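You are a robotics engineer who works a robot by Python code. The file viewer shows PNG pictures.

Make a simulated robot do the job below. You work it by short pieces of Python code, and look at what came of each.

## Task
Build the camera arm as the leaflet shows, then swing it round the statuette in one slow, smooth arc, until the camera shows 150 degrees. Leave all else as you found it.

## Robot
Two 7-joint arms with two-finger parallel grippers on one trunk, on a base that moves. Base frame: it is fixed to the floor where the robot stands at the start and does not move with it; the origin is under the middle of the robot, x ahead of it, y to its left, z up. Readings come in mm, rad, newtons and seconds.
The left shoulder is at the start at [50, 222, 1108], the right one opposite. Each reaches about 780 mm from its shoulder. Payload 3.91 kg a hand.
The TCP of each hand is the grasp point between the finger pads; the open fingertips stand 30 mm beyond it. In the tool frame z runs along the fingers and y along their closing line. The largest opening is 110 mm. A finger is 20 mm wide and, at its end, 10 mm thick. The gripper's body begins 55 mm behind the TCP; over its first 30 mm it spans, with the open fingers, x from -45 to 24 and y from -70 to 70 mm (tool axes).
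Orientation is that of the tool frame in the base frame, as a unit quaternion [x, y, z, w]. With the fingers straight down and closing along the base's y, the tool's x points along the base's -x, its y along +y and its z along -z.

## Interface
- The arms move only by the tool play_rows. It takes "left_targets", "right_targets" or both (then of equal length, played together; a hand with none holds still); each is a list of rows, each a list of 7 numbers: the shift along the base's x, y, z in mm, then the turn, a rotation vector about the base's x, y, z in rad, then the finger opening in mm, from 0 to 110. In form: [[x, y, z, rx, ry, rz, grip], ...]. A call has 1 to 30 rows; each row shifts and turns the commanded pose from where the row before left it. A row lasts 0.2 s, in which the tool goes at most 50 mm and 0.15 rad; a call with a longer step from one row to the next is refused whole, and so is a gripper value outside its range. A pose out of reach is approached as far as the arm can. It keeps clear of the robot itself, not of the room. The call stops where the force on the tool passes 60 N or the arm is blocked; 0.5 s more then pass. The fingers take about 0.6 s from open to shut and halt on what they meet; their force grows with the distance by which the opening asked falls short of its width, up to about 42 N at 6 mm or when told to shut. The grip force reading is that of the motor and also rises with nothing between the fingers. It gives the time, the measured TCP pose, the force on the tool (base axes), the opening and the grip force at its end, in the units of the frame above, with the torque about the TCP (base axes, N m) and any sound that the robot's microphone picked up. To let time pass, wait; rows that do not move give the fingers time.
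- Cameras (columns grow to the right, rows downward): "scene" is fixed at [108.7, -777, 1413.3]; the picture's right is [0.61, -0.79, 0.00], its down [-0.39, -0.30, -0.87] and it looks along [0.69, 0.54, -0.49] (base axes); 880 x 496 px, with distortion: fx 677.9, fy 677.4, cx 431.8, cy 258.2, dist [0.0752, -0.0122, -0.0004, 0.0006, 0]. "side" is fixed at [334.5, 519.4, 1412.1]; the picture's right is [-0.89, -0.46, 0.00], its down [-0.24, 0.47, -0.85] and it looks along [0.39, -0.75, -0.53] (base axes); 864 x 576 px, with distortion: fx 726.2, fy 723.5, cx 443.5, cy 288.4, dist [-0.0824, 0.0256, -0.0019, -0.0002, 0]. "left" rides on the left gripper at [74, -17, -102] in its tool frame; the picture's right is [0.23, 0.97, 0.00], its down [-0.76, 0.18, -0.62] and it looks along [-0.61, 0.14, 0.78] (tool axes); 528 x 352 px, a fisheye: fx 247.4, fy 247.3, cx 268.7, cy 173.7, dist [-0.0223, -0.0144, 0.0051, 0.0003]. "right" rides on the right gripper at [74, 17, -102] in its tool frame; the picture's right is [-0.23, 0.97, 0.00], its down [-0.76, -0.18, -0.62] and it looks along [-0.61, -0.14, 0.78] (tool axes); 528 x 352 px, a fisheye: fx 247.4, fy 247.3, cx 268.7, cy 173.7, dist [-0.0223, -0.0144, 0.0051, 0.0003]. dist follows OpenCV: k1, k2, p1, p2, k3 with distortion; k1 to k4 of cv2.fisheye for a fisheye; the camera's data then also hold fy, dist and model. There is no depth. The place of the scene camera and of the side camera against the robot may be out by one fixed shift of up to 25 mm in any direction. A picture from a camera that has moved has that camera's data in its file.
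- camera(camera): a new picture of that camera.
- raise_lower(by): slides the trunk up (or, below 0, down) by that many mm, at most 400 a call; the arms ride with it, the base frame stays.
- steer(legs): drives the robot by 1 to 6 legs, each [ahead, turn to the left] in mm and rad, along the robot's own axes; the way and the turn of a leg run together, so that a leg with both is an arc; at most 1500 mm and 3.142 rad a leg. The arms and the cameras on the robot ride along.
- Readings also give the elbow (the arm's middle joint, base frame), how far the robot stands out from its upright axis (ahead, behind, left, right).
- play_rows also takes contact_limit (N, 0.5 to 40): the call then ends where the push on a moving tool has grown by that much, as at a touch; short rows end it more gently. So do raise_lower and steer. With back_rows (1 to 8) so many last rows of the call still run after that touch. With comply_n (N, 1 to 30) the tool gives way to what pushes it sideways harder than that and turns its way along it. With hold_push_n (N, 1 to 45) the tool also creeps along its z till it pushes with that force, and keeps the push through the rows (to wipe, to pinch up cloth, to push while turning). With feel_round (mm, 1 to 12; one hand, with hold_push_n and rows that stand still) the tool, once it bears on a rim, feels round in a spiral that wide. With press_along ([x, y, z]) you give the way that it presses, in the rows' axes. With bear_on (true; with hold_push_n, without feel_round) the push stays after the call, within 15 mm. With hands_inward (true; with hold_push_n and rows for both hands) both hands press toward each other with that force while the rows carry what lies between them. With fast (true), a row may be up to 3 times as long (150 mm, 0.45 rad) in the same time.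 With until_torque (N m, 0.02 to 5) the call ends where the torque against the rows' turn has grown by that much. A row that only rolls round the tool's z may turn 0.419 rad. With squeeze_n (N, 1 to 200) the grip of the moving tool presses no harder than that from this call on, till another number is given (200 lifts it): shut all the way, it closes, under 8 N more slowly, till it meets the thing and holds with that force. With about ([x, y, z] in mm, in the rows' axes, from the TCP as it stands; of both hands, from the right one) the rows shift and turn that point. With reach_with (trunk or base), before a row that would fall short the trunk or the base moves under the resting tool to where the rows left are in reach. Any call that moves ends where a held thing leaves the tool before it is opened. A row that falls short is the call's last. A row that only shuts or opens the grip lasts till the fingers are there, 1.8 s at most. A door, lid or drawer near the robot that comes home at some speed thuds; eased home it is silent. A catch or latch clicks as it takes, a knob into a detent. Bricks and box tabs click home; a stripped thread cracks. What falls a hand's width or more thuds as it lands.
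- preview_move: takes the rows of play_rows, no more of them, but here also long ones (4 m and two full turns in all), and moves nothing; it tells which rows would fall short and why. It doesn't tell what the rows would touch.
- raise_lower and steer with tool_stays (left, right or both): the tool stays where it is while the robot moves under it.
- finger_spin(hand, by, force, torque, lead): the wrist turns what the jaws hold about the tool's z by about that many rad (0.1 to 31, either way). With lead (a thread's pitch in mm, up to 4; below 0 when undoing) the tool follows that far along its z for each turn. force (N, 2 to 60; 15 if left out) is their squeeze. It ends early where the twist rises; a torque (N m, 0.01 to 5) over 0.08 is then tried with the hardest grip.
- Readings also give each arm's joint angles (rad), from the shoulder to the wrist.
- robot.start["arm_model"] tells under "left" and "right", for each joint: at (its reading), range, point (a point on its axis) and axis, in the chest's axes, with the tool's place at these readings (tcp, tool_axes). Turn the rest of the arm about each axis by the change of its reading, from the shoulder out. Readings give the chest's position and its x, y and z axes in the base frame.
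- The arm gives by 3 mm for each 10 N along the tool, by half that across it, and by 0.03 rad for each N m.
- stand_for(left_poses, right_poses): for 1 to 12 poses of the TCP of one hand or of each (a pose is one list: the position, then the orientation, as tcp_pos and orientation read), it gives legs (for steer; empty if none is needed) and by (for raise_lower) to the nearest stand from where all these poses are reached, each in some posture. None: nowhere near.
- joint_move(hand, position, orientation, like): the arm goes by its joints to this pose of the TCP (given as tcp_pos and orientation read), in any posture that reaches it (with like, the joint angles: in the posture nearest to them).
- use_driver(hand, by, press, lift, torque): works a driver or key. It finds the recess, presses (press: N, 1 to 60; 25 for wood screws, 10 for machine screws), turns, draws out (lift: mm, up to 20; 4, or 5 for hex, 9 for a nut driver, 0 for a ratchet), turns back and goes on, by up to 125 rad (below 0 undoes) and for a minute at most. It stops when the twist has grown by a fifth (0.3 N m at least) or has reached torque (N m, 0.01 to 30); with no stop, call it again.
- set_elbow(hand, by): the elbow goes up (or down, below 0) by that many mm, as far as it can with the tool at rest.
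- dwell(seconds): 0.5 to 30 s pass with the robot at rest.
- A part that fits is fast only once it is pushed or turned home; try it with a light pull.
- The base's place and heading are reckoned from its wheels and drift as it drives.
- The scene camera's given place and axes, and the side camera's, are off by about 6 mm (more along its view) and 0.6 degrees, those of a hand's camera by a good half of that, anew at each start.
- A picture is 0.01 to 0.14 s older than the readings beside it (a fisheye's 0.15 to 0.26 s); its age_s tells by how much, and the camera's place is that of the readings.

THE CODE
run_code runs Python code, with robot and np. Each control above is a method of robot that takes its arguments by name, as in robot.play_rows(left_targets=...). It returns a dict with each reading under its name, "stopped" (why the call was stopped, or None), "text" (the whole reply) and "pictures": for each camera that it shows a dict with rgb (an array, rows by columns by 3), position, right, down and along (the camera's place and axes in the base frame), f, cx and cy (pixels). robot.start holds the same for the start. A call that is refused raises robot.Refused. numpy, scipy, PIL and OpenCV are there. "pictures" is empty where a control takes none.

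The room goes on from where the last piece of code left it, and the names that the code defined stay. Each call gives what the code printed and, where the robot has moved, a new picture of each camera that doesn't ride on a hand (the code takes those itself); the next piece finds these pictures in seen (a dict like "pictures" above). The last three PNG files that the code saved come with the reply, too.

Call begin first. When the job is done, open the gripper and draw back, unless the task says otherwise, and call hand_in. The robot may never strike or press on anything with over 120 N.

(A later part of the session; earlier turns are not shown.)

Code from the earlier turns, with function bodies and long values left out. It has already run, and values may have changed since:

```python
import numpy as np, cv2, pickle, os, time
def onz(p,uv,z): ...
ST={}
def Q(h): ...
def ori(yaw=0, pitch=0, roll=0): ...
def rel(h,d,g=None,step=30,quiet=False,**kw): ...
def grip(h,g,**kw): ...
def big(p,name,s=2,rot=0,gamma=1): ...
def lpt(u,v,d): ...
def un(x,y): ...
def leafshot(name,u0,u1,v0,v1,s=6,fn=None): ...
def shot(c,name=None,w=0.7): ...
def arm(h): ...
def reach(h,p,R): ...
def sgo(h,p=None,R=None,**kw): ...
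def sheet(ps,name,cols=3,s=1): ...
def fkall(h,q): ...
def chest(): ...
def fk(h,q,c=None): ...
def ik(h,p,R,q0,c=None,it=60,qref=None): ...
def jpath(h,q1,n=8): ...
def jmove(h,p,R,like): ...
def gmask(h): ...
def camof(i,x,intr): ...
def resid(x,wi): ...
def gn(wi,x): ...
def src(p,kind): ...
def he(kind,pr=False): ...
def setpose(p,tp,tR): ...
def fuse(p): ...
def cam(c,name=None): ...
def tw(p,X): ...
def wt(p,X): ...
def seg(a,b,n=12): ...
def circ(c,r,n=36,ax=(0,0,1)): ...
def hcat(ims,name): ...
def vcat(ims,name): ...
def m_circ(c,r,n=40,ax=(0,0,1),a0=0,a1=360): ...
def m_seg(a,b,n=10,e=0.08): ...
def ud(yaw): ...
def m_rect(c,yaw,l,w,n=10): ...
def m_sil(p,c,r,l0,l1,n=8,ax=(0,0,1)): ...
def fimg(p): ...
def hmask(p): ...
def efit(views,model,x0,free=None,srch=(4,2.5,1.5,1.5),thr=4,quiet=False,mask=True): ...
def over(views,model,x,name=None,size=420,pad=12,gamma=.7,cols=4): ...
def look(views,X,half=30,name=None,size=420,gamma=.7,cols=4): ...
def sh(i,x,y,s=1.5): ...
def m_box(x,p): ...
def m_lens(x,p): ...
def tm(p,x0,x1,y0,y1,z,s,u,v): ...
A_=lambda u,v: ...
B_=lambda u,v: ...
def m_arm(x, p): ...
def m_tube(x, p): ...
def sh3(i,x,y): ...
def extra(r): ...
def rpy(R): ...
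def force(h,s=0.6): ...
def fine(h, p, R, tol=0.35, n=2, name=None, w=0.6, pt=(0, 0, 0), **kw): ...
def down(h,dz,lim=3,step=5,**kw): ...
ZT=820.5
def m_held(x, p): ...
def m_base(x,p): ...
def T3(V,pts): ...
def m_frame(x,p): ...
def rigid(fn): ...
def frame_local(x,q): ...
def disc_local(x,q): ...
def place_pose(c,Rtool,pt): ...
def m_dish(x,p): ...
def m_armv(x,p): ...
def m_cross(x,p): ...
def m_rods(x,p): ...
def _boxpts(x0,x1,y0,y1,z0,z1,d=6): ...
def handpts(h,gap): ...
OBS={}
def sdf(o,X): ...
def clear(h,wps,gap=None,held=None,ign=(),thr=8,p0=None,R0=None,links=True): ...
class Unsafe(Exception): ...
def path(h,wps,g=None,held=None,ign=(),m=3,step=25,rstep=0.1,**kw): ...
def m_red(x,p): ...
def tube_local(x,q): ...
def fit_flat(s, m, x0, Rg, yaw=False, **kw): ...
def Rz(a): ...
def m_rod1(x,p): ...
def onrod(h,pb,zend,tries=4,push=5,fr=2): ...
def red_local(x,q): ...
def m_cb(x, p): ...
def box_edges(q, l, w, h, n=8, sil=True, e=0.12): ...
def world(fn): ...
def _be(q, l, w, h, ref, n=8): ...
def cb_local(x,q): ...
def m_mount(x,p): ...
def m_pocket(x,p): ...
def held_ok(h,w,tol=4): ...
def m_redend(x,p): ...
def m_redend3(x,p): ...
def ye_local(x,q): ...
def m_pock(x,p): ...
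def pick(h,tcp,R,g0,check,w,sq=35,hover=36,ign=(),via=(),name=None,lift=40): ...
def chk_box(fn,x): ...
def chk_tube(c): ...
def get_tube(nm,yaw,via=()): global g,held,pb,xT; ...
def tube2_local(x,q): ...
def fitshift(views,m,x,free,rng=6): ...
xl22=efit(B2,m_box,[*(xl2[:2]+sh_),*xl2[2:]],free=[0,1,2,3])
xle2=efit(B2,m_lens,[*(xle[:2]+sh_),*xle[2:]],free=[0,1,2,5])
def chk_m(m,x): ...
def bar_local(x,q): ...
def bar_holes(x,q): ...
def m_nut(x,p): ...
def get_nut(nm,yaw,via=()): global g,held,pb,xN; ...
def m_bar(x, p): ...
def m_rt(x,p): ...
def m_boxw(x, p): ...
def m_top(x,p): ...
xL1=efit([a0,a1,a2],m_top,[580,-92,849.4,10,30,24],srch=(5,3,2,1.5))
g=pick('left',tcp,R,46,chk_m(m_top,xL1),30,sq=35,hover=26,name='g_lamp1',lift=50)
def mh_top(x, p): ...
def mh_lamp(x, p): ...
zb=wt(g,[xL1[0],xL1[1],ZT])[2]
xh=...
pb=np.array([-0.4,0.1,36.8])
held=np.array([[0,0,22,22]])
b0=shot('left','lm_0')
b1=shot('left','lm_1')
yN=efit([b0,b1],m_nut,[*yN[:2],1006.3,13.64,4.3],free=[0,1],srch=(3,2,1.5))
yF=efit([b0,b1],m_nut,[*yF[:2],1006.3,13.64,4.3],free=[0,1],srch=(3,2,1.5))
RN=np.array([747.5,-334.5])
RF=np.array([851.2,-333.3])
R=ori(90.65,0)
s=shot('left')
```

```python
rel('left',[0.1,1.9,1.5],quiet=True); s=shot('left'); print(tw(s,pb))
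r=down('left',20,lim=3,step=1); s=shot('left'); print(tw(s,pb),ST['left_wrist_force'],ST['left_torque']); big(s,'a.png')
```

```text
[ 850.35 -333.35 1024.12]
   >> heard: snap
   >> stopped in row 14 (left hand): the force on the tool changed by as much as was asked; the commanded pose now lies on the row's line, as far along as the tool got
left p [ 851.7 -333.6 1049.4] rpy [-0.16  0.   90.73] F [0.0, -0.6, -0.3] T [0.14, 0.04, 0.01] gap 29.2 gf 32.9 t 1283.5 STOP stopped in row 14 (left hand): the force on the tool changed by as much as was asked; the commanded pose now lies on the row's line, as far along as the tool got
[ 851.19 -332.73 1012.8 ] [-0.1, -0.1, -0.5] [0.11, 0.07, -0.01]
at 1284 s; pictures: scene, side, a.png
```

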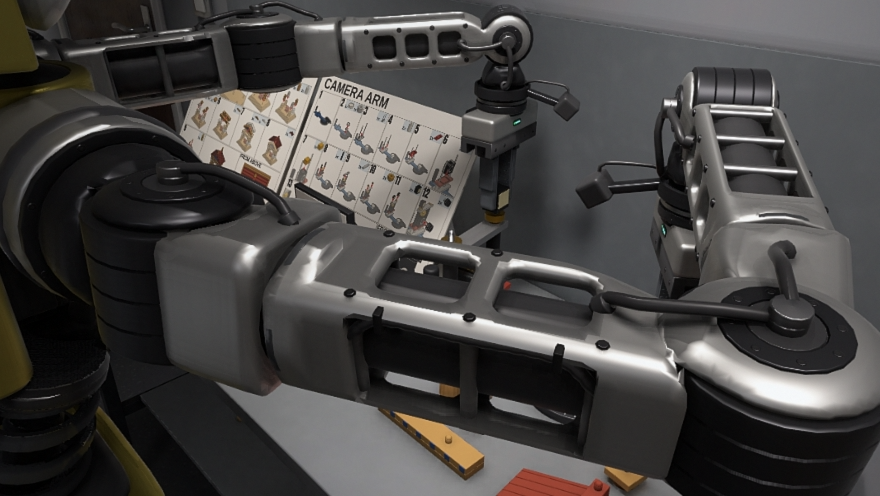

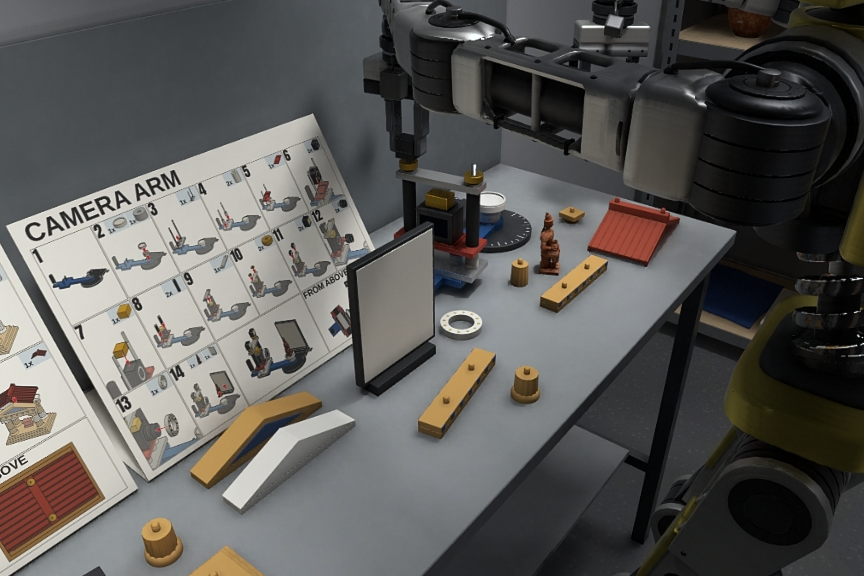

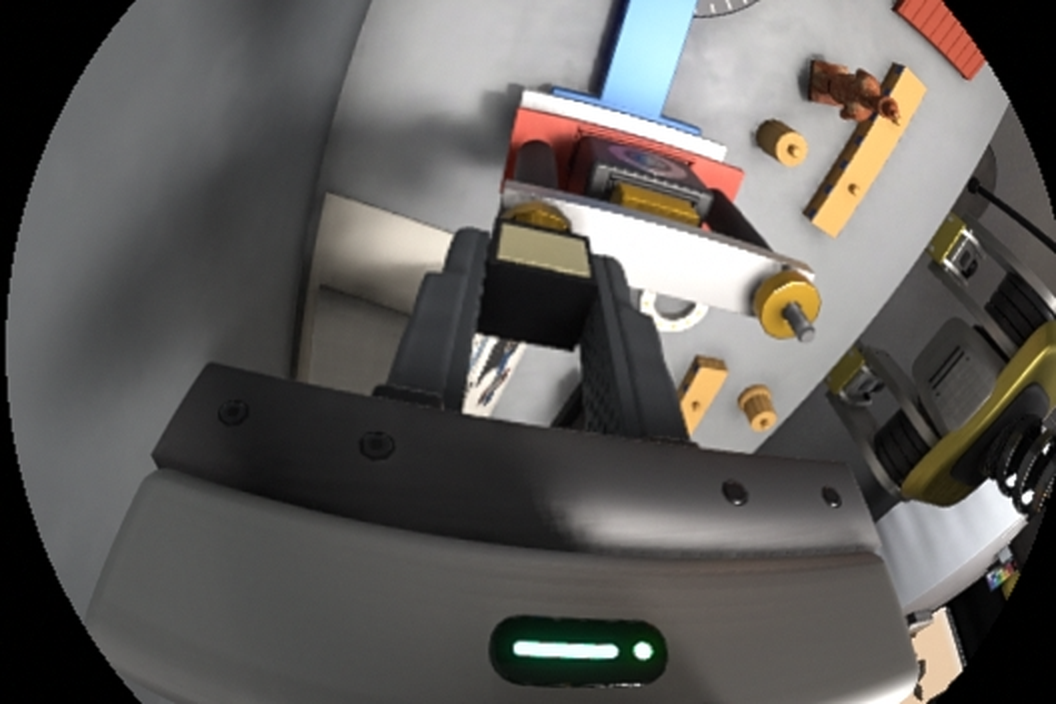

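```python
r=down('left',4,lim=8,step=1); s=shot('left'); print(tw(s,pb),ST['left_wrist_force'],ST['left_torque'])
grip('left',46,squeeze_n=200)
rel('left',[0,0,55],step=10,contact_limit=6)
s=shot('left','lampF_up'); 
xLF=efit([s],m_top,[*RF,1041.5,0.6,29.3,23.6],free=[0,1,3],srch=(4,3,2,1.5)); over([s],m_top,xLF,'b.png',size=500,gamma=.5,pad=22)
OBS['lampF']=('box',*RF,0,30,26,1042)
path('left',[(np.array([760,-150,1110.]),ori(80,0)),(np.array([740,150,1080.]),ori(60,0)),(np.array([770,290,1000.]),ori(50,0))],g=60)
c0=shot('left','la2_0'); big(c0,'a.png'); arm('left')
```

```text
left p [ 851.5 -333.6 1049.4] rpy [-0.16  0.   90.73] F [0.9, -1.2, 5.2] T [0.09, 0.06, 0.01] gap 29.2 gf 32.5 t 1285.2 
[ 851.32 -332.51 1012.8 ] [0.8, 0.2, 6.5] [0.14, 0.1, 0.02]
left p [ 851.2 -333.5 1049.4] rpy [-0.16  0.   90.81] F [0.3, 0.3, 0.2] T [-0.01, 0.02, 0.01] gap 45.8 gf 0.1 t 1287.0 
left p [ 851.4 -331.5 1101.1] rpy [-0.16  0.   90.81] F [0.7, 1.0, 0.1] T [0.01, 0.01, 0.04] gap 45.8 gf 0.1 t 1289.6 
fit [ 850.97 -332.98 1041.5     0.89   29.3    23.6 ] n 38 / 40 mad 0.41
left at [770.  289.2 999.8] [ 0.    0.   49.54] elbow [483.0, 251.5, 1204.3] chest z 1212.2
left q [1.389, 1.442, -1.435, 1.22, -1.578, 1.522, -2.332] elbow [482.2, 252.1, 1207.6] chest [293.3, -238.0, 1212.2] base [295.0, -241.6, -0.166]
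at 1297 s; pictures: scene, side, b.png, a.png
```

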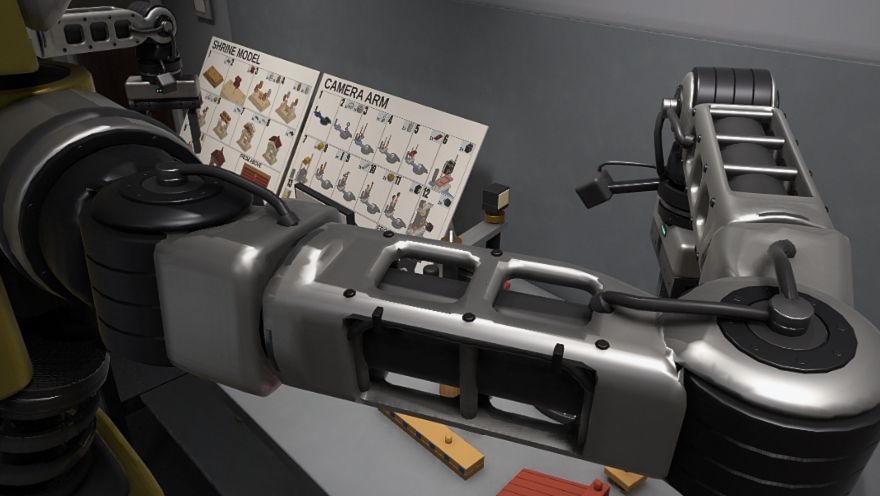

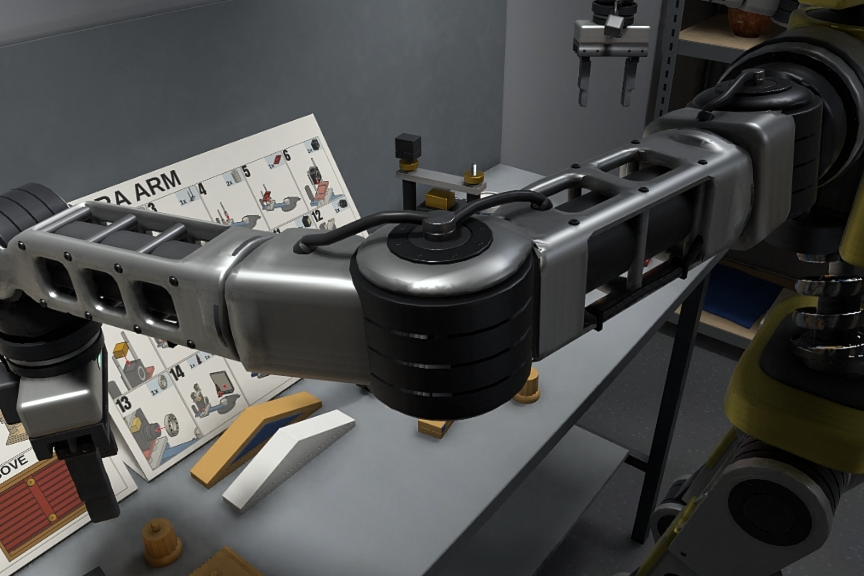

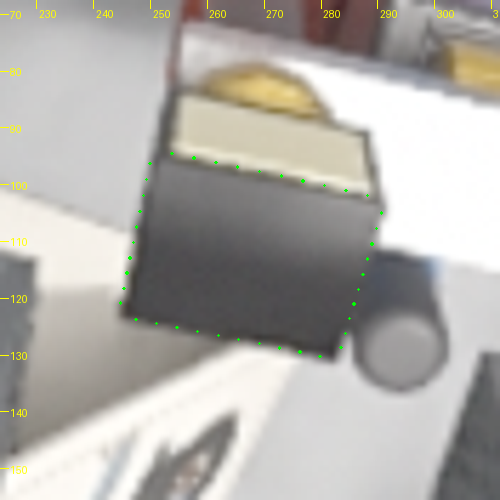

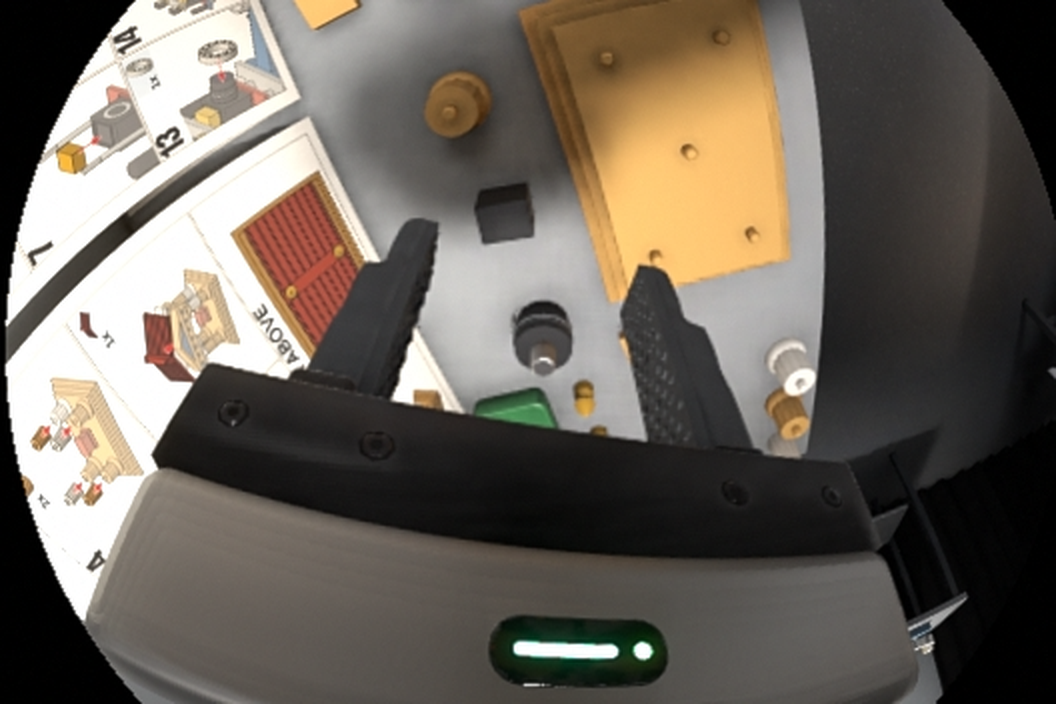

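```python
path('left',[(np.array([780,300,990.]),ori(150,0)),(np.array([790,305,960.]),ori(215,0))],g=60)
c1=shot('left','la2_1')
path('left',[(np.array([798,310,925.]),ori(252.7,0))],g=50)
c2=shot('left','la2_2'); big(c2,'a.png'); arm('left')
xL2=efit([c0,c1,c2],m_top,xl22,srch=(4,3,2,1.5))
over([c0,c1,c2],m_top,xL2,'b.png',size=500,gamma=.5,pad=22)
```

```text
left at [790.6 304.2 961.2] [   0.25    0.4  -144.94] elbow [512.1, 238.2, 1192.1] chest z 1214.0
left at [800.1 309.9 924.9] [   0.09   -0.07 -107.25] elbow [530.2, 226.6, 1185.6] chest z 1217.0
left q [1.244, 1.25, -1.487, 0.871, -1.497, 1.332, 1.042] elbow [529.9, 228.0, 1181.5] chest [292.7, -237.4, 1217.0] base [295.0, -241.6, -0.166]
fit [802.37 315.57 848.5  -17.    29.87  24.12] n 116 / 120 mad 0.27
at 1307 s; pictures: scene, side, a.png, b.png
```

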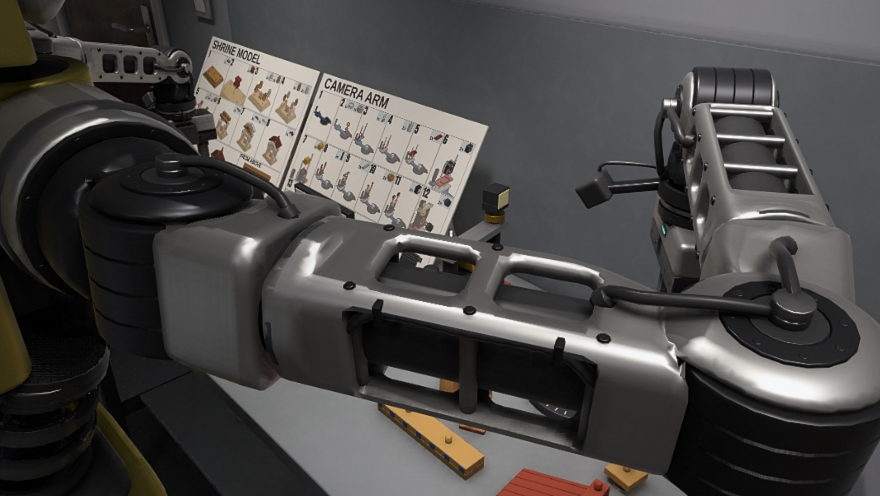

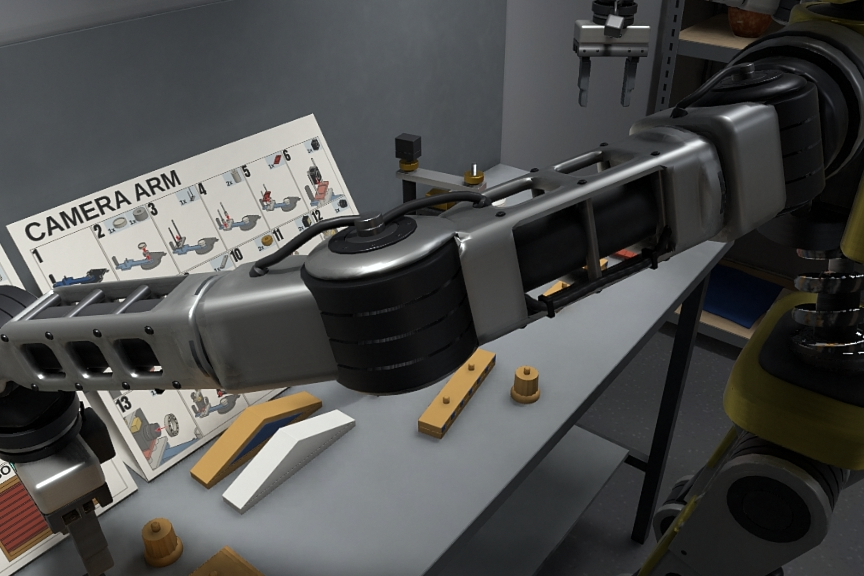

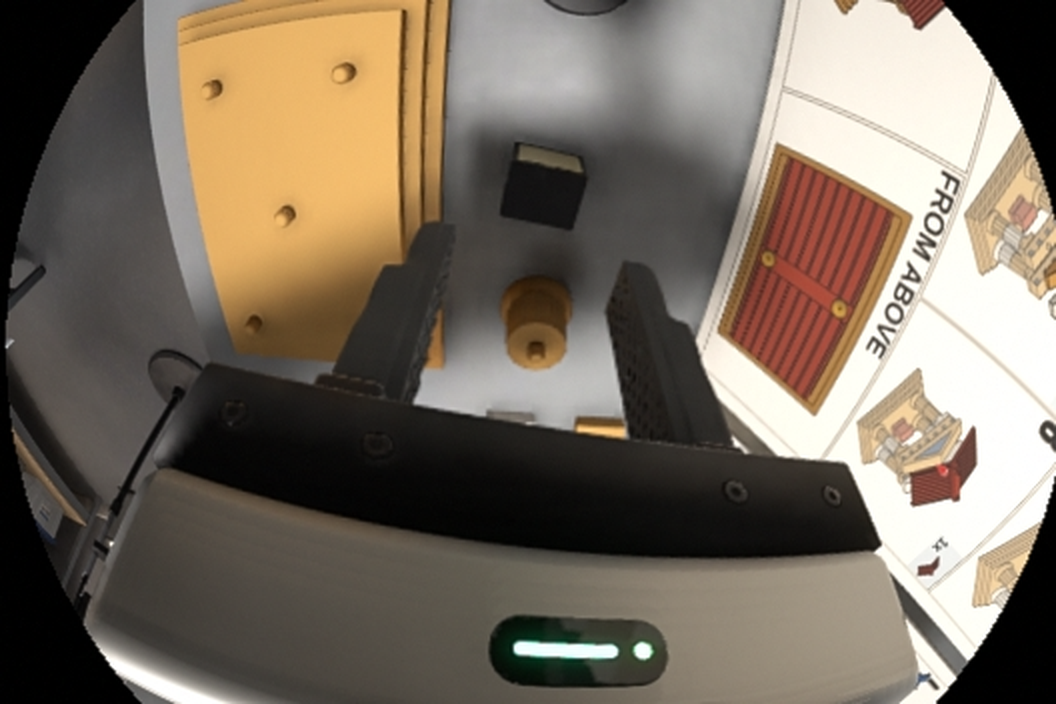

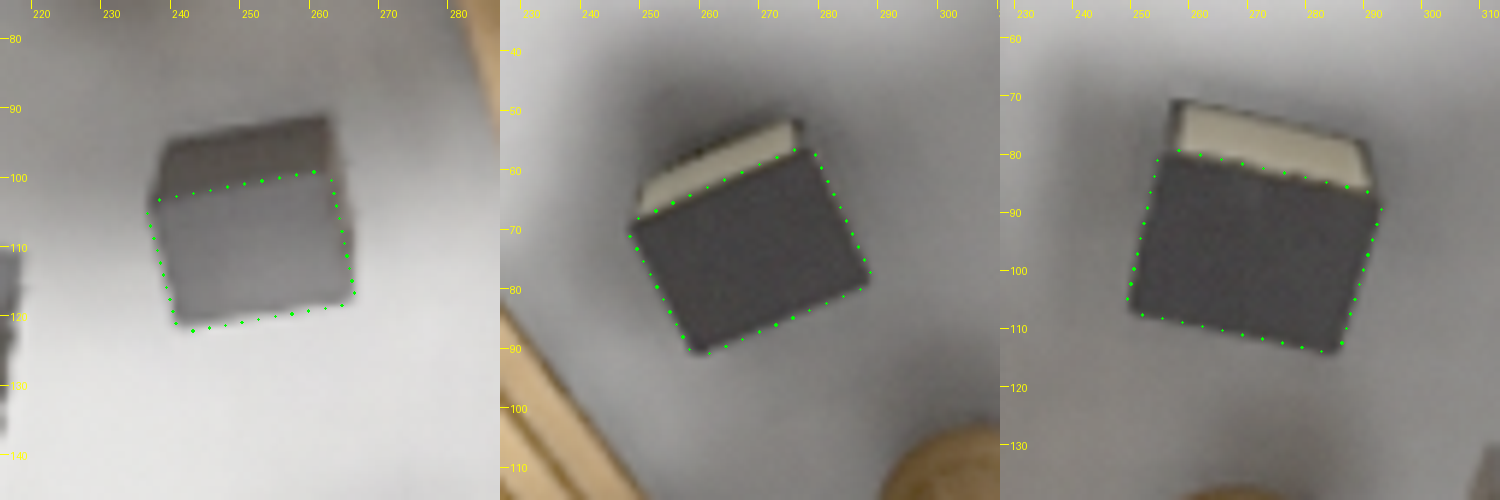

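```python
E=onz(c2,[[223,20],[222,100],[221,178]],828); u,v=ud(xL2[3]); print(E,(E-xL2[:3])@u)
OBS.pop('lamp2',None)
R=ori(270+xL2[3],0); tcp=np.array([xL2[0],xL2[1],857.])
print(reach('left',tcp,R)); print(clear('left',[(tcp,R)],gap=44))
```

```text
[[769.59 378.99 828.  ]
 [759.41 308.92 828.  ]
 [742.89 221.67 828.  ]] [-49.88 -39.15 -29.44]
(True, 'every row is in reach')
  close: {('finger', 'shrine'): (-3.4, [802.0, 314.0, 874.0]), ('finger', 'table'): (6.5, [802.0, 316.0, 857.0])}
-3.4
at 1307 s; pictures: scene, side
```

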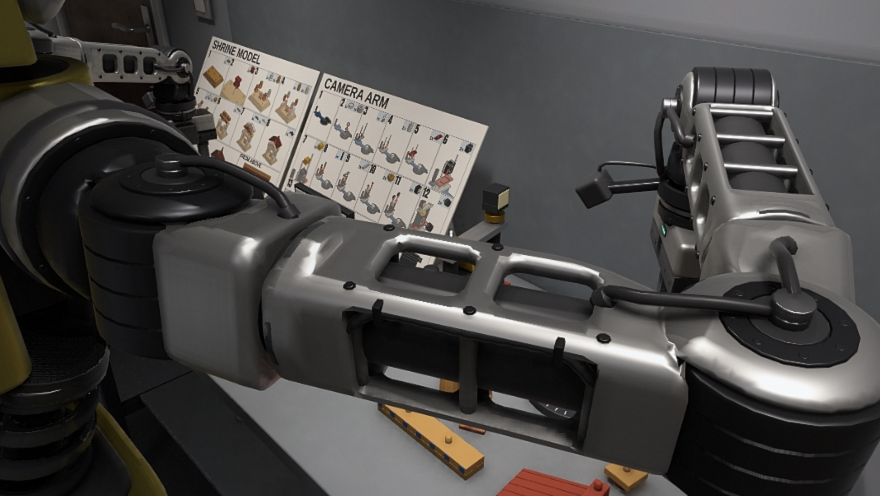

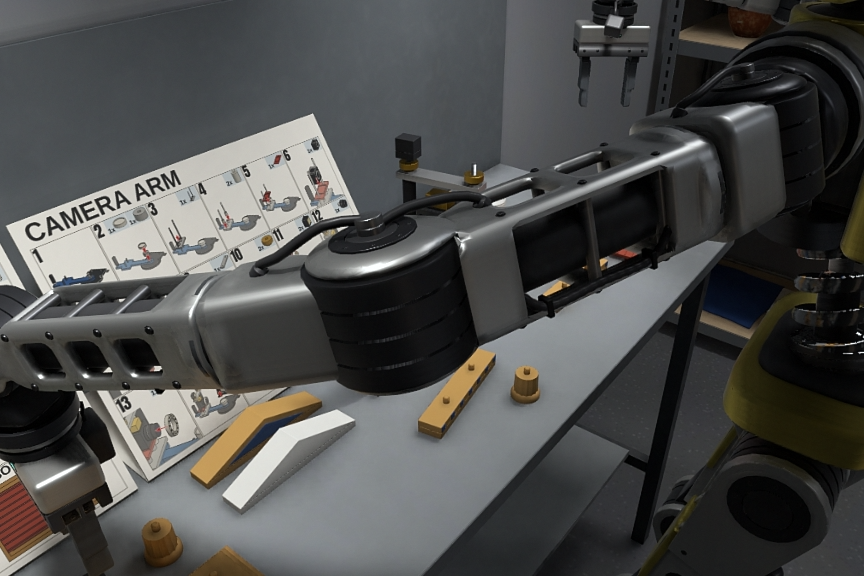

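```python
OBS['shrine']=('box',693.5,320,80.3,190,135,848)
grip('left',42,quiet=True)
g=pick('left',tcp,R,42,chk_m(m_top,xL2),30,sq=35,hover=26,name='g_lamp2',lift=60)
s=shot('left','h_lamp2'); zb=wt(g,[xL2[0],xL2[1],ZT])[2]; print(zb,wt(g,xL2[:3]))
xh=efit([s],mh_lamp,[0,0,zb-28.3,24,28.3],free=[0,1,3],srch=(3,2,1.5),mask=False)
over([s],mh_lamp,xh,'a.png',size=600,gamma=.5,pad=22)
```

```text
left at [800.4 316.8 886. ] [   0.12   -0.23 -107.25] elbow [540.8, 214.9, 1163.3] chest z 1211.5
fine err [0.19 0.15 0.82] [-0.2  -0.28 -0.2 ]
fit [802.48 315.71 848.5  -17.    29.87  24.12] n 40 / 40 mad 0.25
  close: {('finger', 'shrine'): (7.5, [802.0, 316.0, 857.0]), ('finger', 'table'): (6.5, [802.0, 316.0, 857.0])}
fit [802.82 316.54 848.5  -17.    29.87  24.12] n 33 / 40 mad 0.23
pre-grasp [802.21 314.99 857.43] offset [0.45 0.97]
left p [802.4 315.5 857.1] rpy [  -0.34    0.11 -106.83] F [0.5, 0.1, 0.4] T [0.01, -0.05, 0.03] gap 28.9 gf 32.7 t 1314.1 
36.907482259760776 [0.36 0.13 8.9 ]
fit [-0.52  0.29  8.61 22.33 28.3 ] n 29 / 32 mad 0.19
at 1318 s; pictures: scene, side, a.png
```

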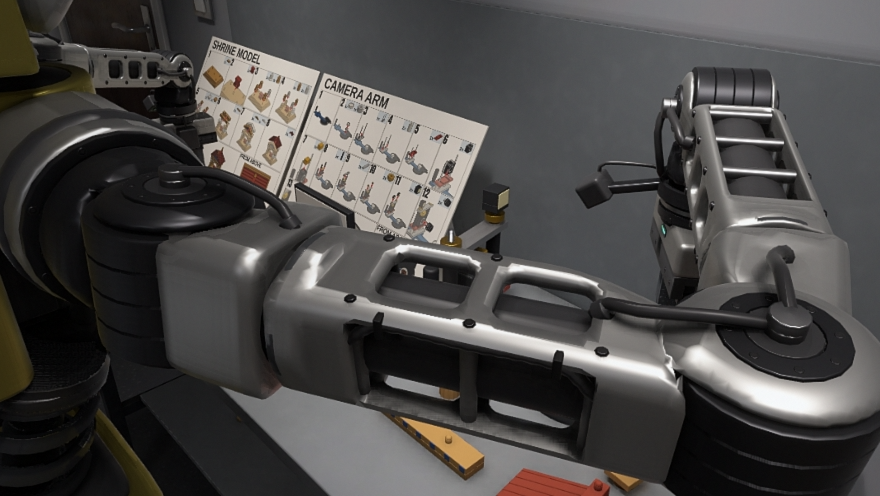

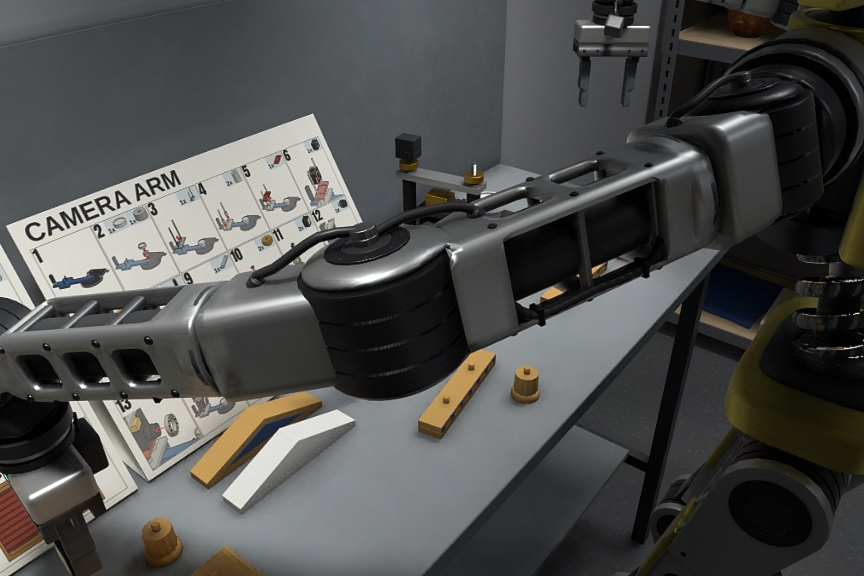

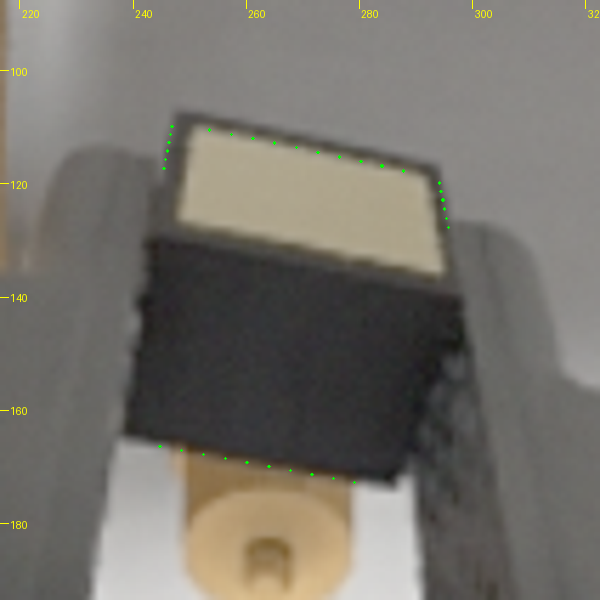

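```python
pb=np.array([0.5,0.15,36.9]); R=ori(90.65,0)
path('left',[(np.array([780,295,1010.]),ori(235,0)),(np.array([720,180,1080.]),ori(170,0)),(np.array([680,-50,1100.]),ori(110,0)),(np.array([747,-322,1088.]),R)],held=held)
b2=shot('left','lm_2')
yN=efit([b2],m_nut,[*RN,1006.3,13.64,4.3],free=[0,1],srch=(3,2,1.5)); over([b2],m_nut,yN,'b.png')
RN=(RN+yN[:2])/2
path('left',[(place_pose([*RN,1032],R,pb),R)],held=held,ign=('rodN','nutN'))
s=fine('left',[*RN,1027],R,pt=pb,n=2); print(tw(s,pb))
down('left',3,lim=3,step=1,quiet=True); s=shot('left'); print(tw(s,pb))
```

```text
left at [ 748.4 -322.5 1087.8] [ 0.08  0.24 90.81] elbow [676.4, -49.1, 1234.4] chest z 1225.6
fit [ 746.66 -334.44 1006.3    13.64    4.3 ] n 50 / 50 mad 0.60
left at [ 747.2 -334.2 1068.5] [ 0.08 -0.41 90.81] elbow [676.2, -57.3, 1219.7] chest z 1215.2
fine err [ 0.51  0.31 -0.53] [ 0.06  0.16 -0.14]
[ 746.68 -334.82 1027.54]
[ 746.5  -335.1  1024.13]
at 1332 s; pictures: scene, side, b.png
```

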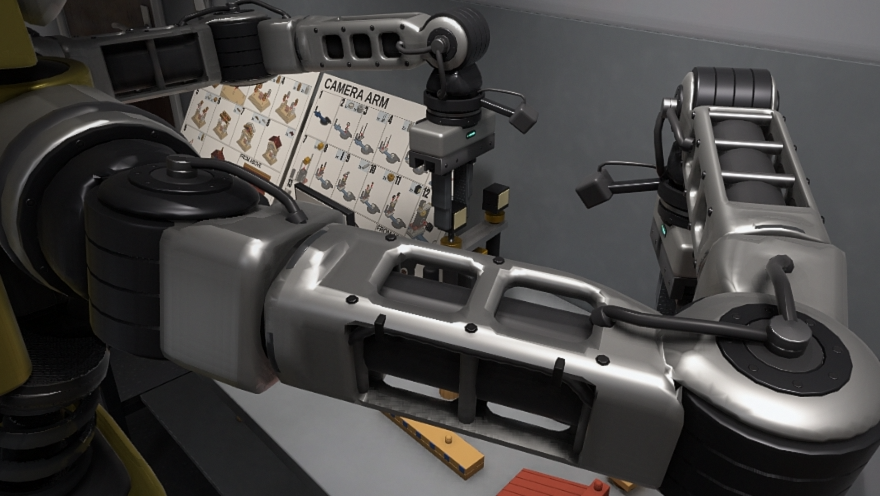

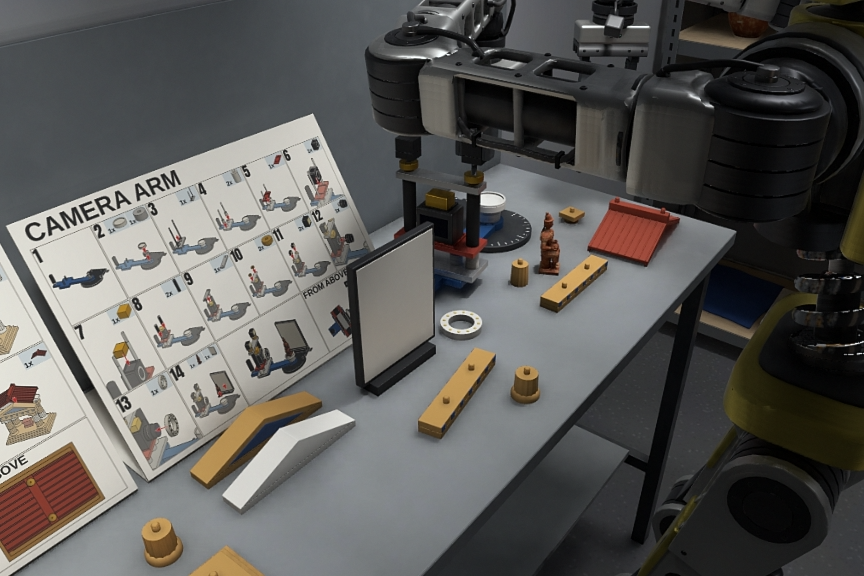

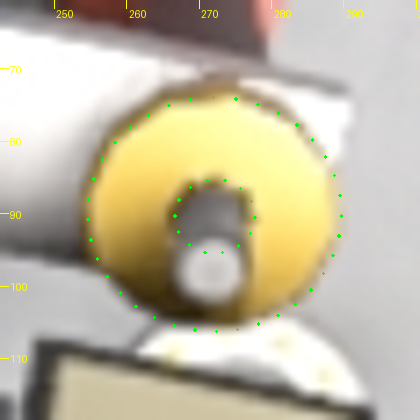

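```python
rel('left',[0.5,0.9,0],quiet=True)
r=down('left',16,lim=3,step=1); s=shot('left'); print(tw(s,pb),ST['left_wrist_force'],ST['left_torque']); big(s,'a.png')
```

```text
>> heard: snap
   >> stopped in row 15 (left hand): the force on the tool changed by as much as was asked; the commanded pose now lies on the row's line, as far along as the tool got
left p [ 747.7 -334.4 1050.1] rpy [-0.32  0.   90.81] F [0.3, -0.5, 0.1] T [0.0, 0.03, 0.01] gap 28.8 gf 32.9 t 1336.0 STOP stopped in row 15 (left hand): the force on the tool changed by as much as was asked; the commanded pose now lies on the row's line, as far along as the tool got
[ 746.8  -334.23 1012.78] [0.7, -0.4, -1.0] [0.01, -0.01, 0.0]
at 1337 s; pictures: scene, side, a.png
```

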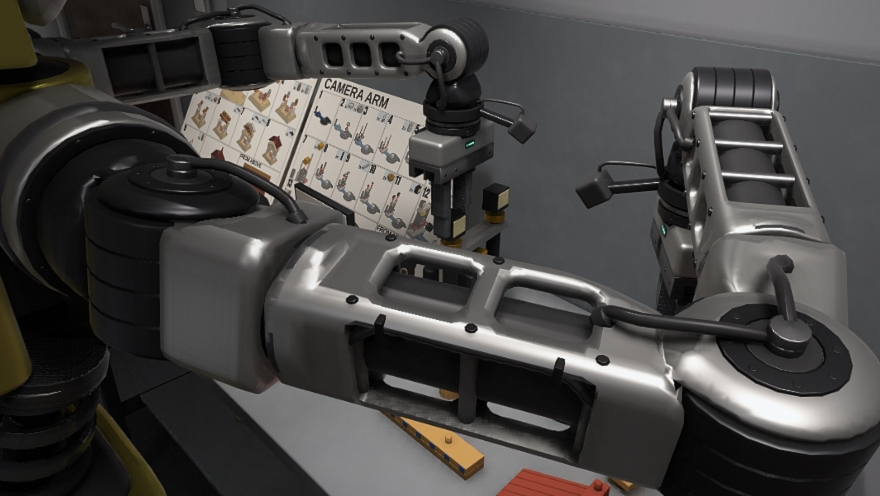

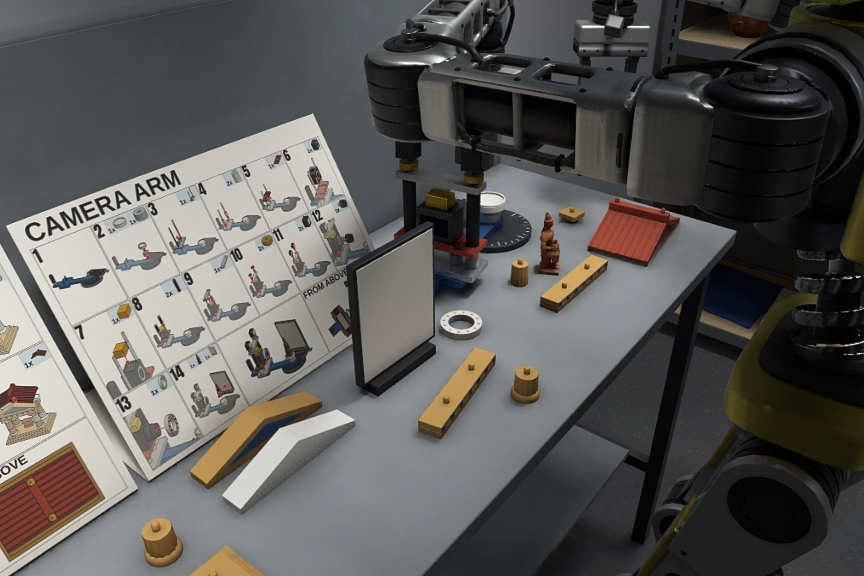

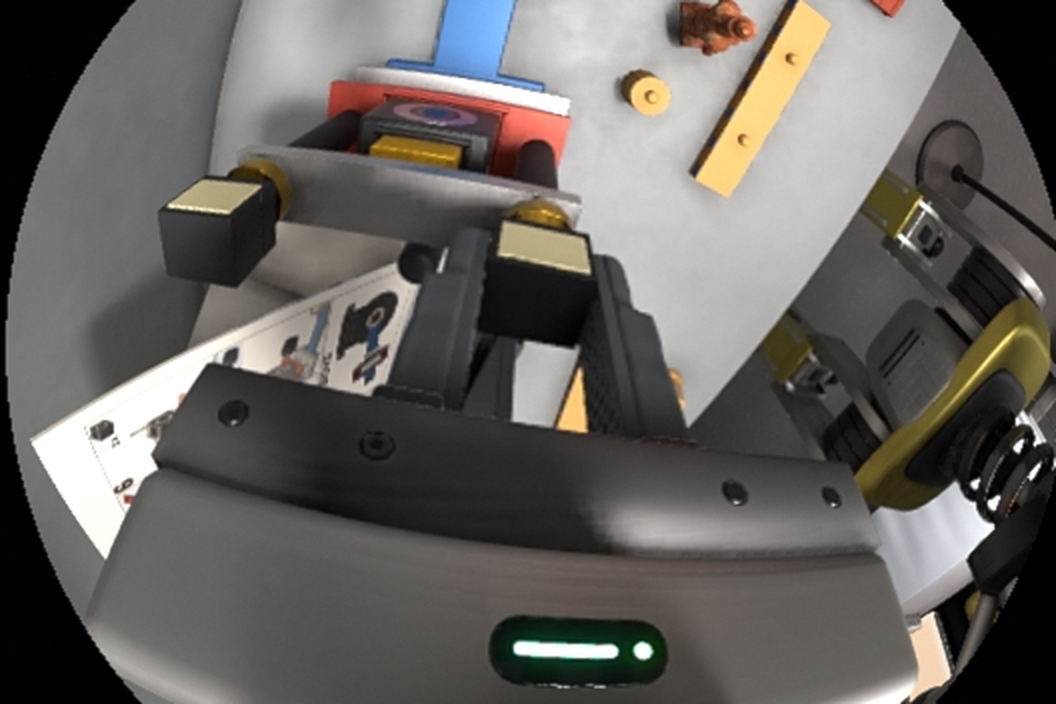

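```python
r=down('left',4,lim=8,step=1,quiet=True); s=shot('left'); print(tw(s,pb),ST['left_wrist_force'])
grip('left',46,squeeze_n=200)
rel('left',[0,0,55],step=10,contact_limit=6)
s=shot('left','lampN_up')
xLN=efit([s],m_top,[*RN,1041,0.6,29.8,24],free=[0,1,3],srch=(4,3,2,1.5))
OBS['lampN']=('box',*RN,0,30,26,1042)
path('left',[(np.array([700,-120,1115.]),ori(85,0)),(np.array([700,150,1080.]),ori(70,10)),(np.array([790,370,960.]),ori(55,30))],g=60)
e0=shot('left','le_0'); big(e0,'a.png'); arm('left'); print(xle2)
```

```text
>> stopped in row 4 (left hand): the force on the tool changed by as much as was asked; the commanded pose now lies on the row's line, as far along as the tool got
[ 746.78 -334.25 1012.78] [-0.1, 0.5, -0.8]
left p [ 747.6 -334.3 1050.1] rpy [-0.16  0.   90.81] F [-0.5, -0.3, -0.3] T [0.02, -0.04, -0.01] gap 46.3 gf 0.1 t 1339.6 
left p [ 747.7 -334.1 1104.4] rpy [-0.24  0.08 90.81] F [0.5, -0.2, 0.1] T [0.01, 0.02, 0.02] gap 46.3 gf 0.1 t 1342.2 
fit [ 746.89 -334.17 1041.      0.74   29.8    24.  ] n 40 / 40 mad 0.29
left at [790.8 370.  959.2] [  0.5  -29.77  54.85] elbow [460.2, 259.9, 1199.4] chest z 1210.2
left q [1.204, 1.522, -1.475, 1.321, -2.005, 1.03, -2.028] elbow [460.2, 259.9, 1199.4] chest [294.0, -238.1, 1210.2] base [295.0, -241.6, -0.166]
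[823.2  405.25 869.76   6.21   8.13 850.84  18.97]
at 1351 s; pictures: scene, side, a.png
```

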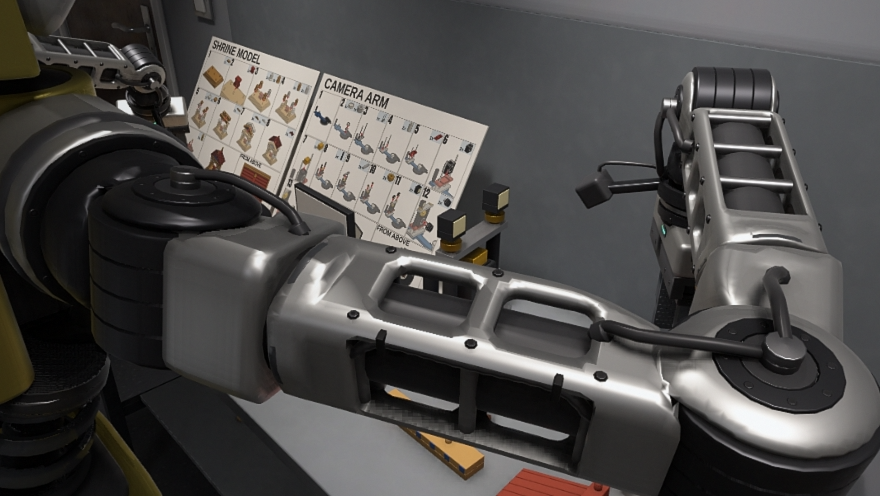

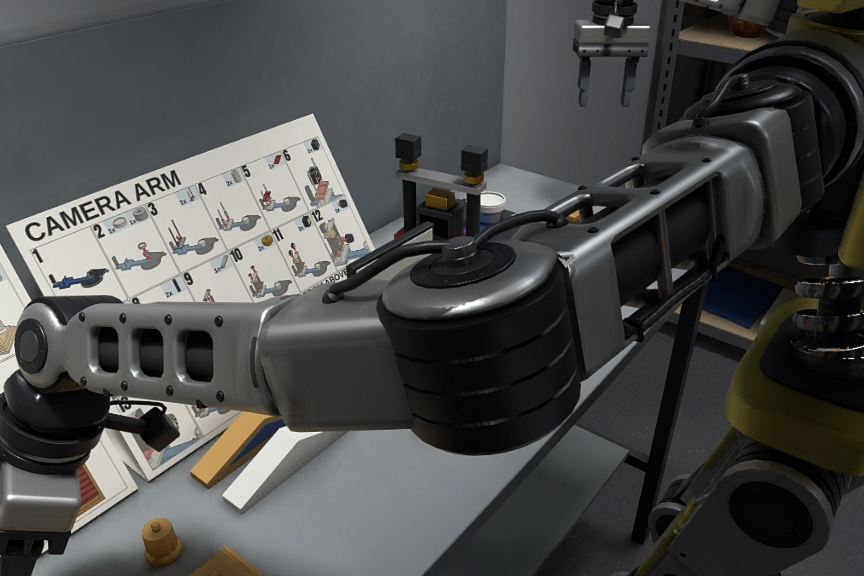

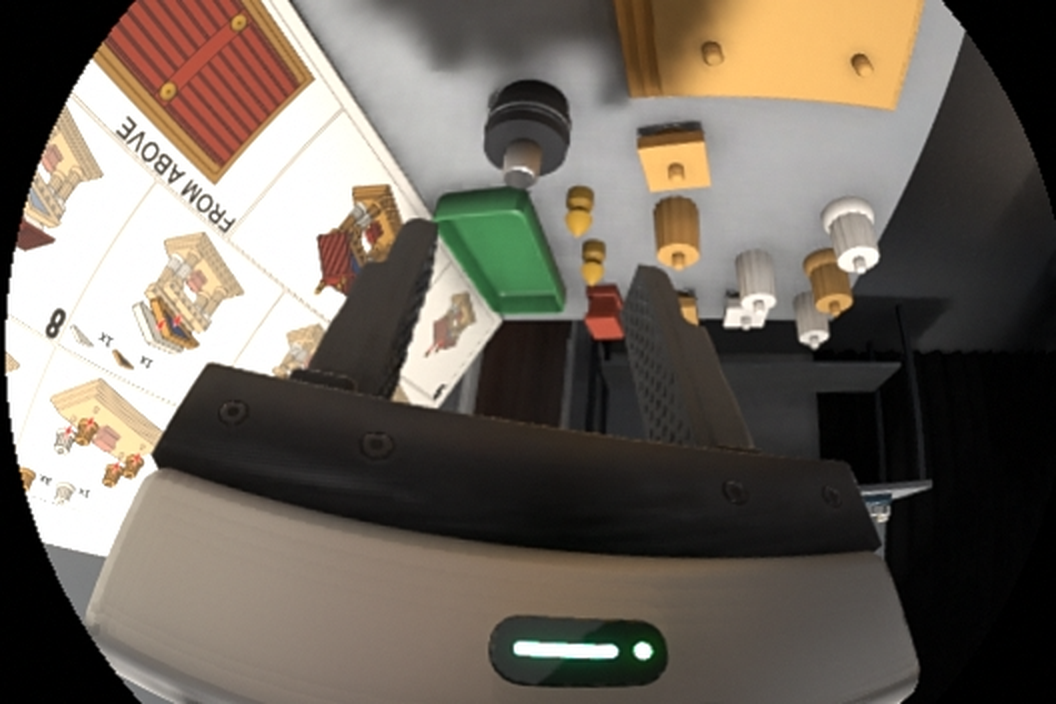

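```python
OBS['tray']=('box',850,500,80,100,90,845); OBS['fin1']=('cyl',790,470,14,875); OBS['cap2']=('box',745,455,-10,45,45,850)
print(onz(e0,[[290,100],[337,80],[240,100],[338,120],[297,130]],835))
path('left',[(np.array([812,394,925.]),ori(45,25))],g=40)
e1=shot('left','le_1'); big(e1,'a.png')
path('left',[(np.array([835,420,930.]),ori(60,50))],g=40)
e2=shot('left','le_2')
look([e0,e1,e2],[823,405,848],36,'b.png',size=520,gamma=.55)
```

```text
[[818.13 465.92 835.  ]
 [761.16 445.95 835.  ]
 [873.35 449.82 835.  ]
 [772.65 515.33 835.  ]
 [829.55 527.09 835.  ]]
left at [810.7 393.8 924.5] [ -0.52 -25.05  45.05] elbow [491.3, 250.0, 1182.1] chest z 1210.2
left at [835.4 418.9 931.9] [  0.43 -49.98  59.6 ] elbow [504.4, 240.6, 1168.2] chest z 1210.2
at 1354 s; pictures: scene, side, a.png, b.png
```

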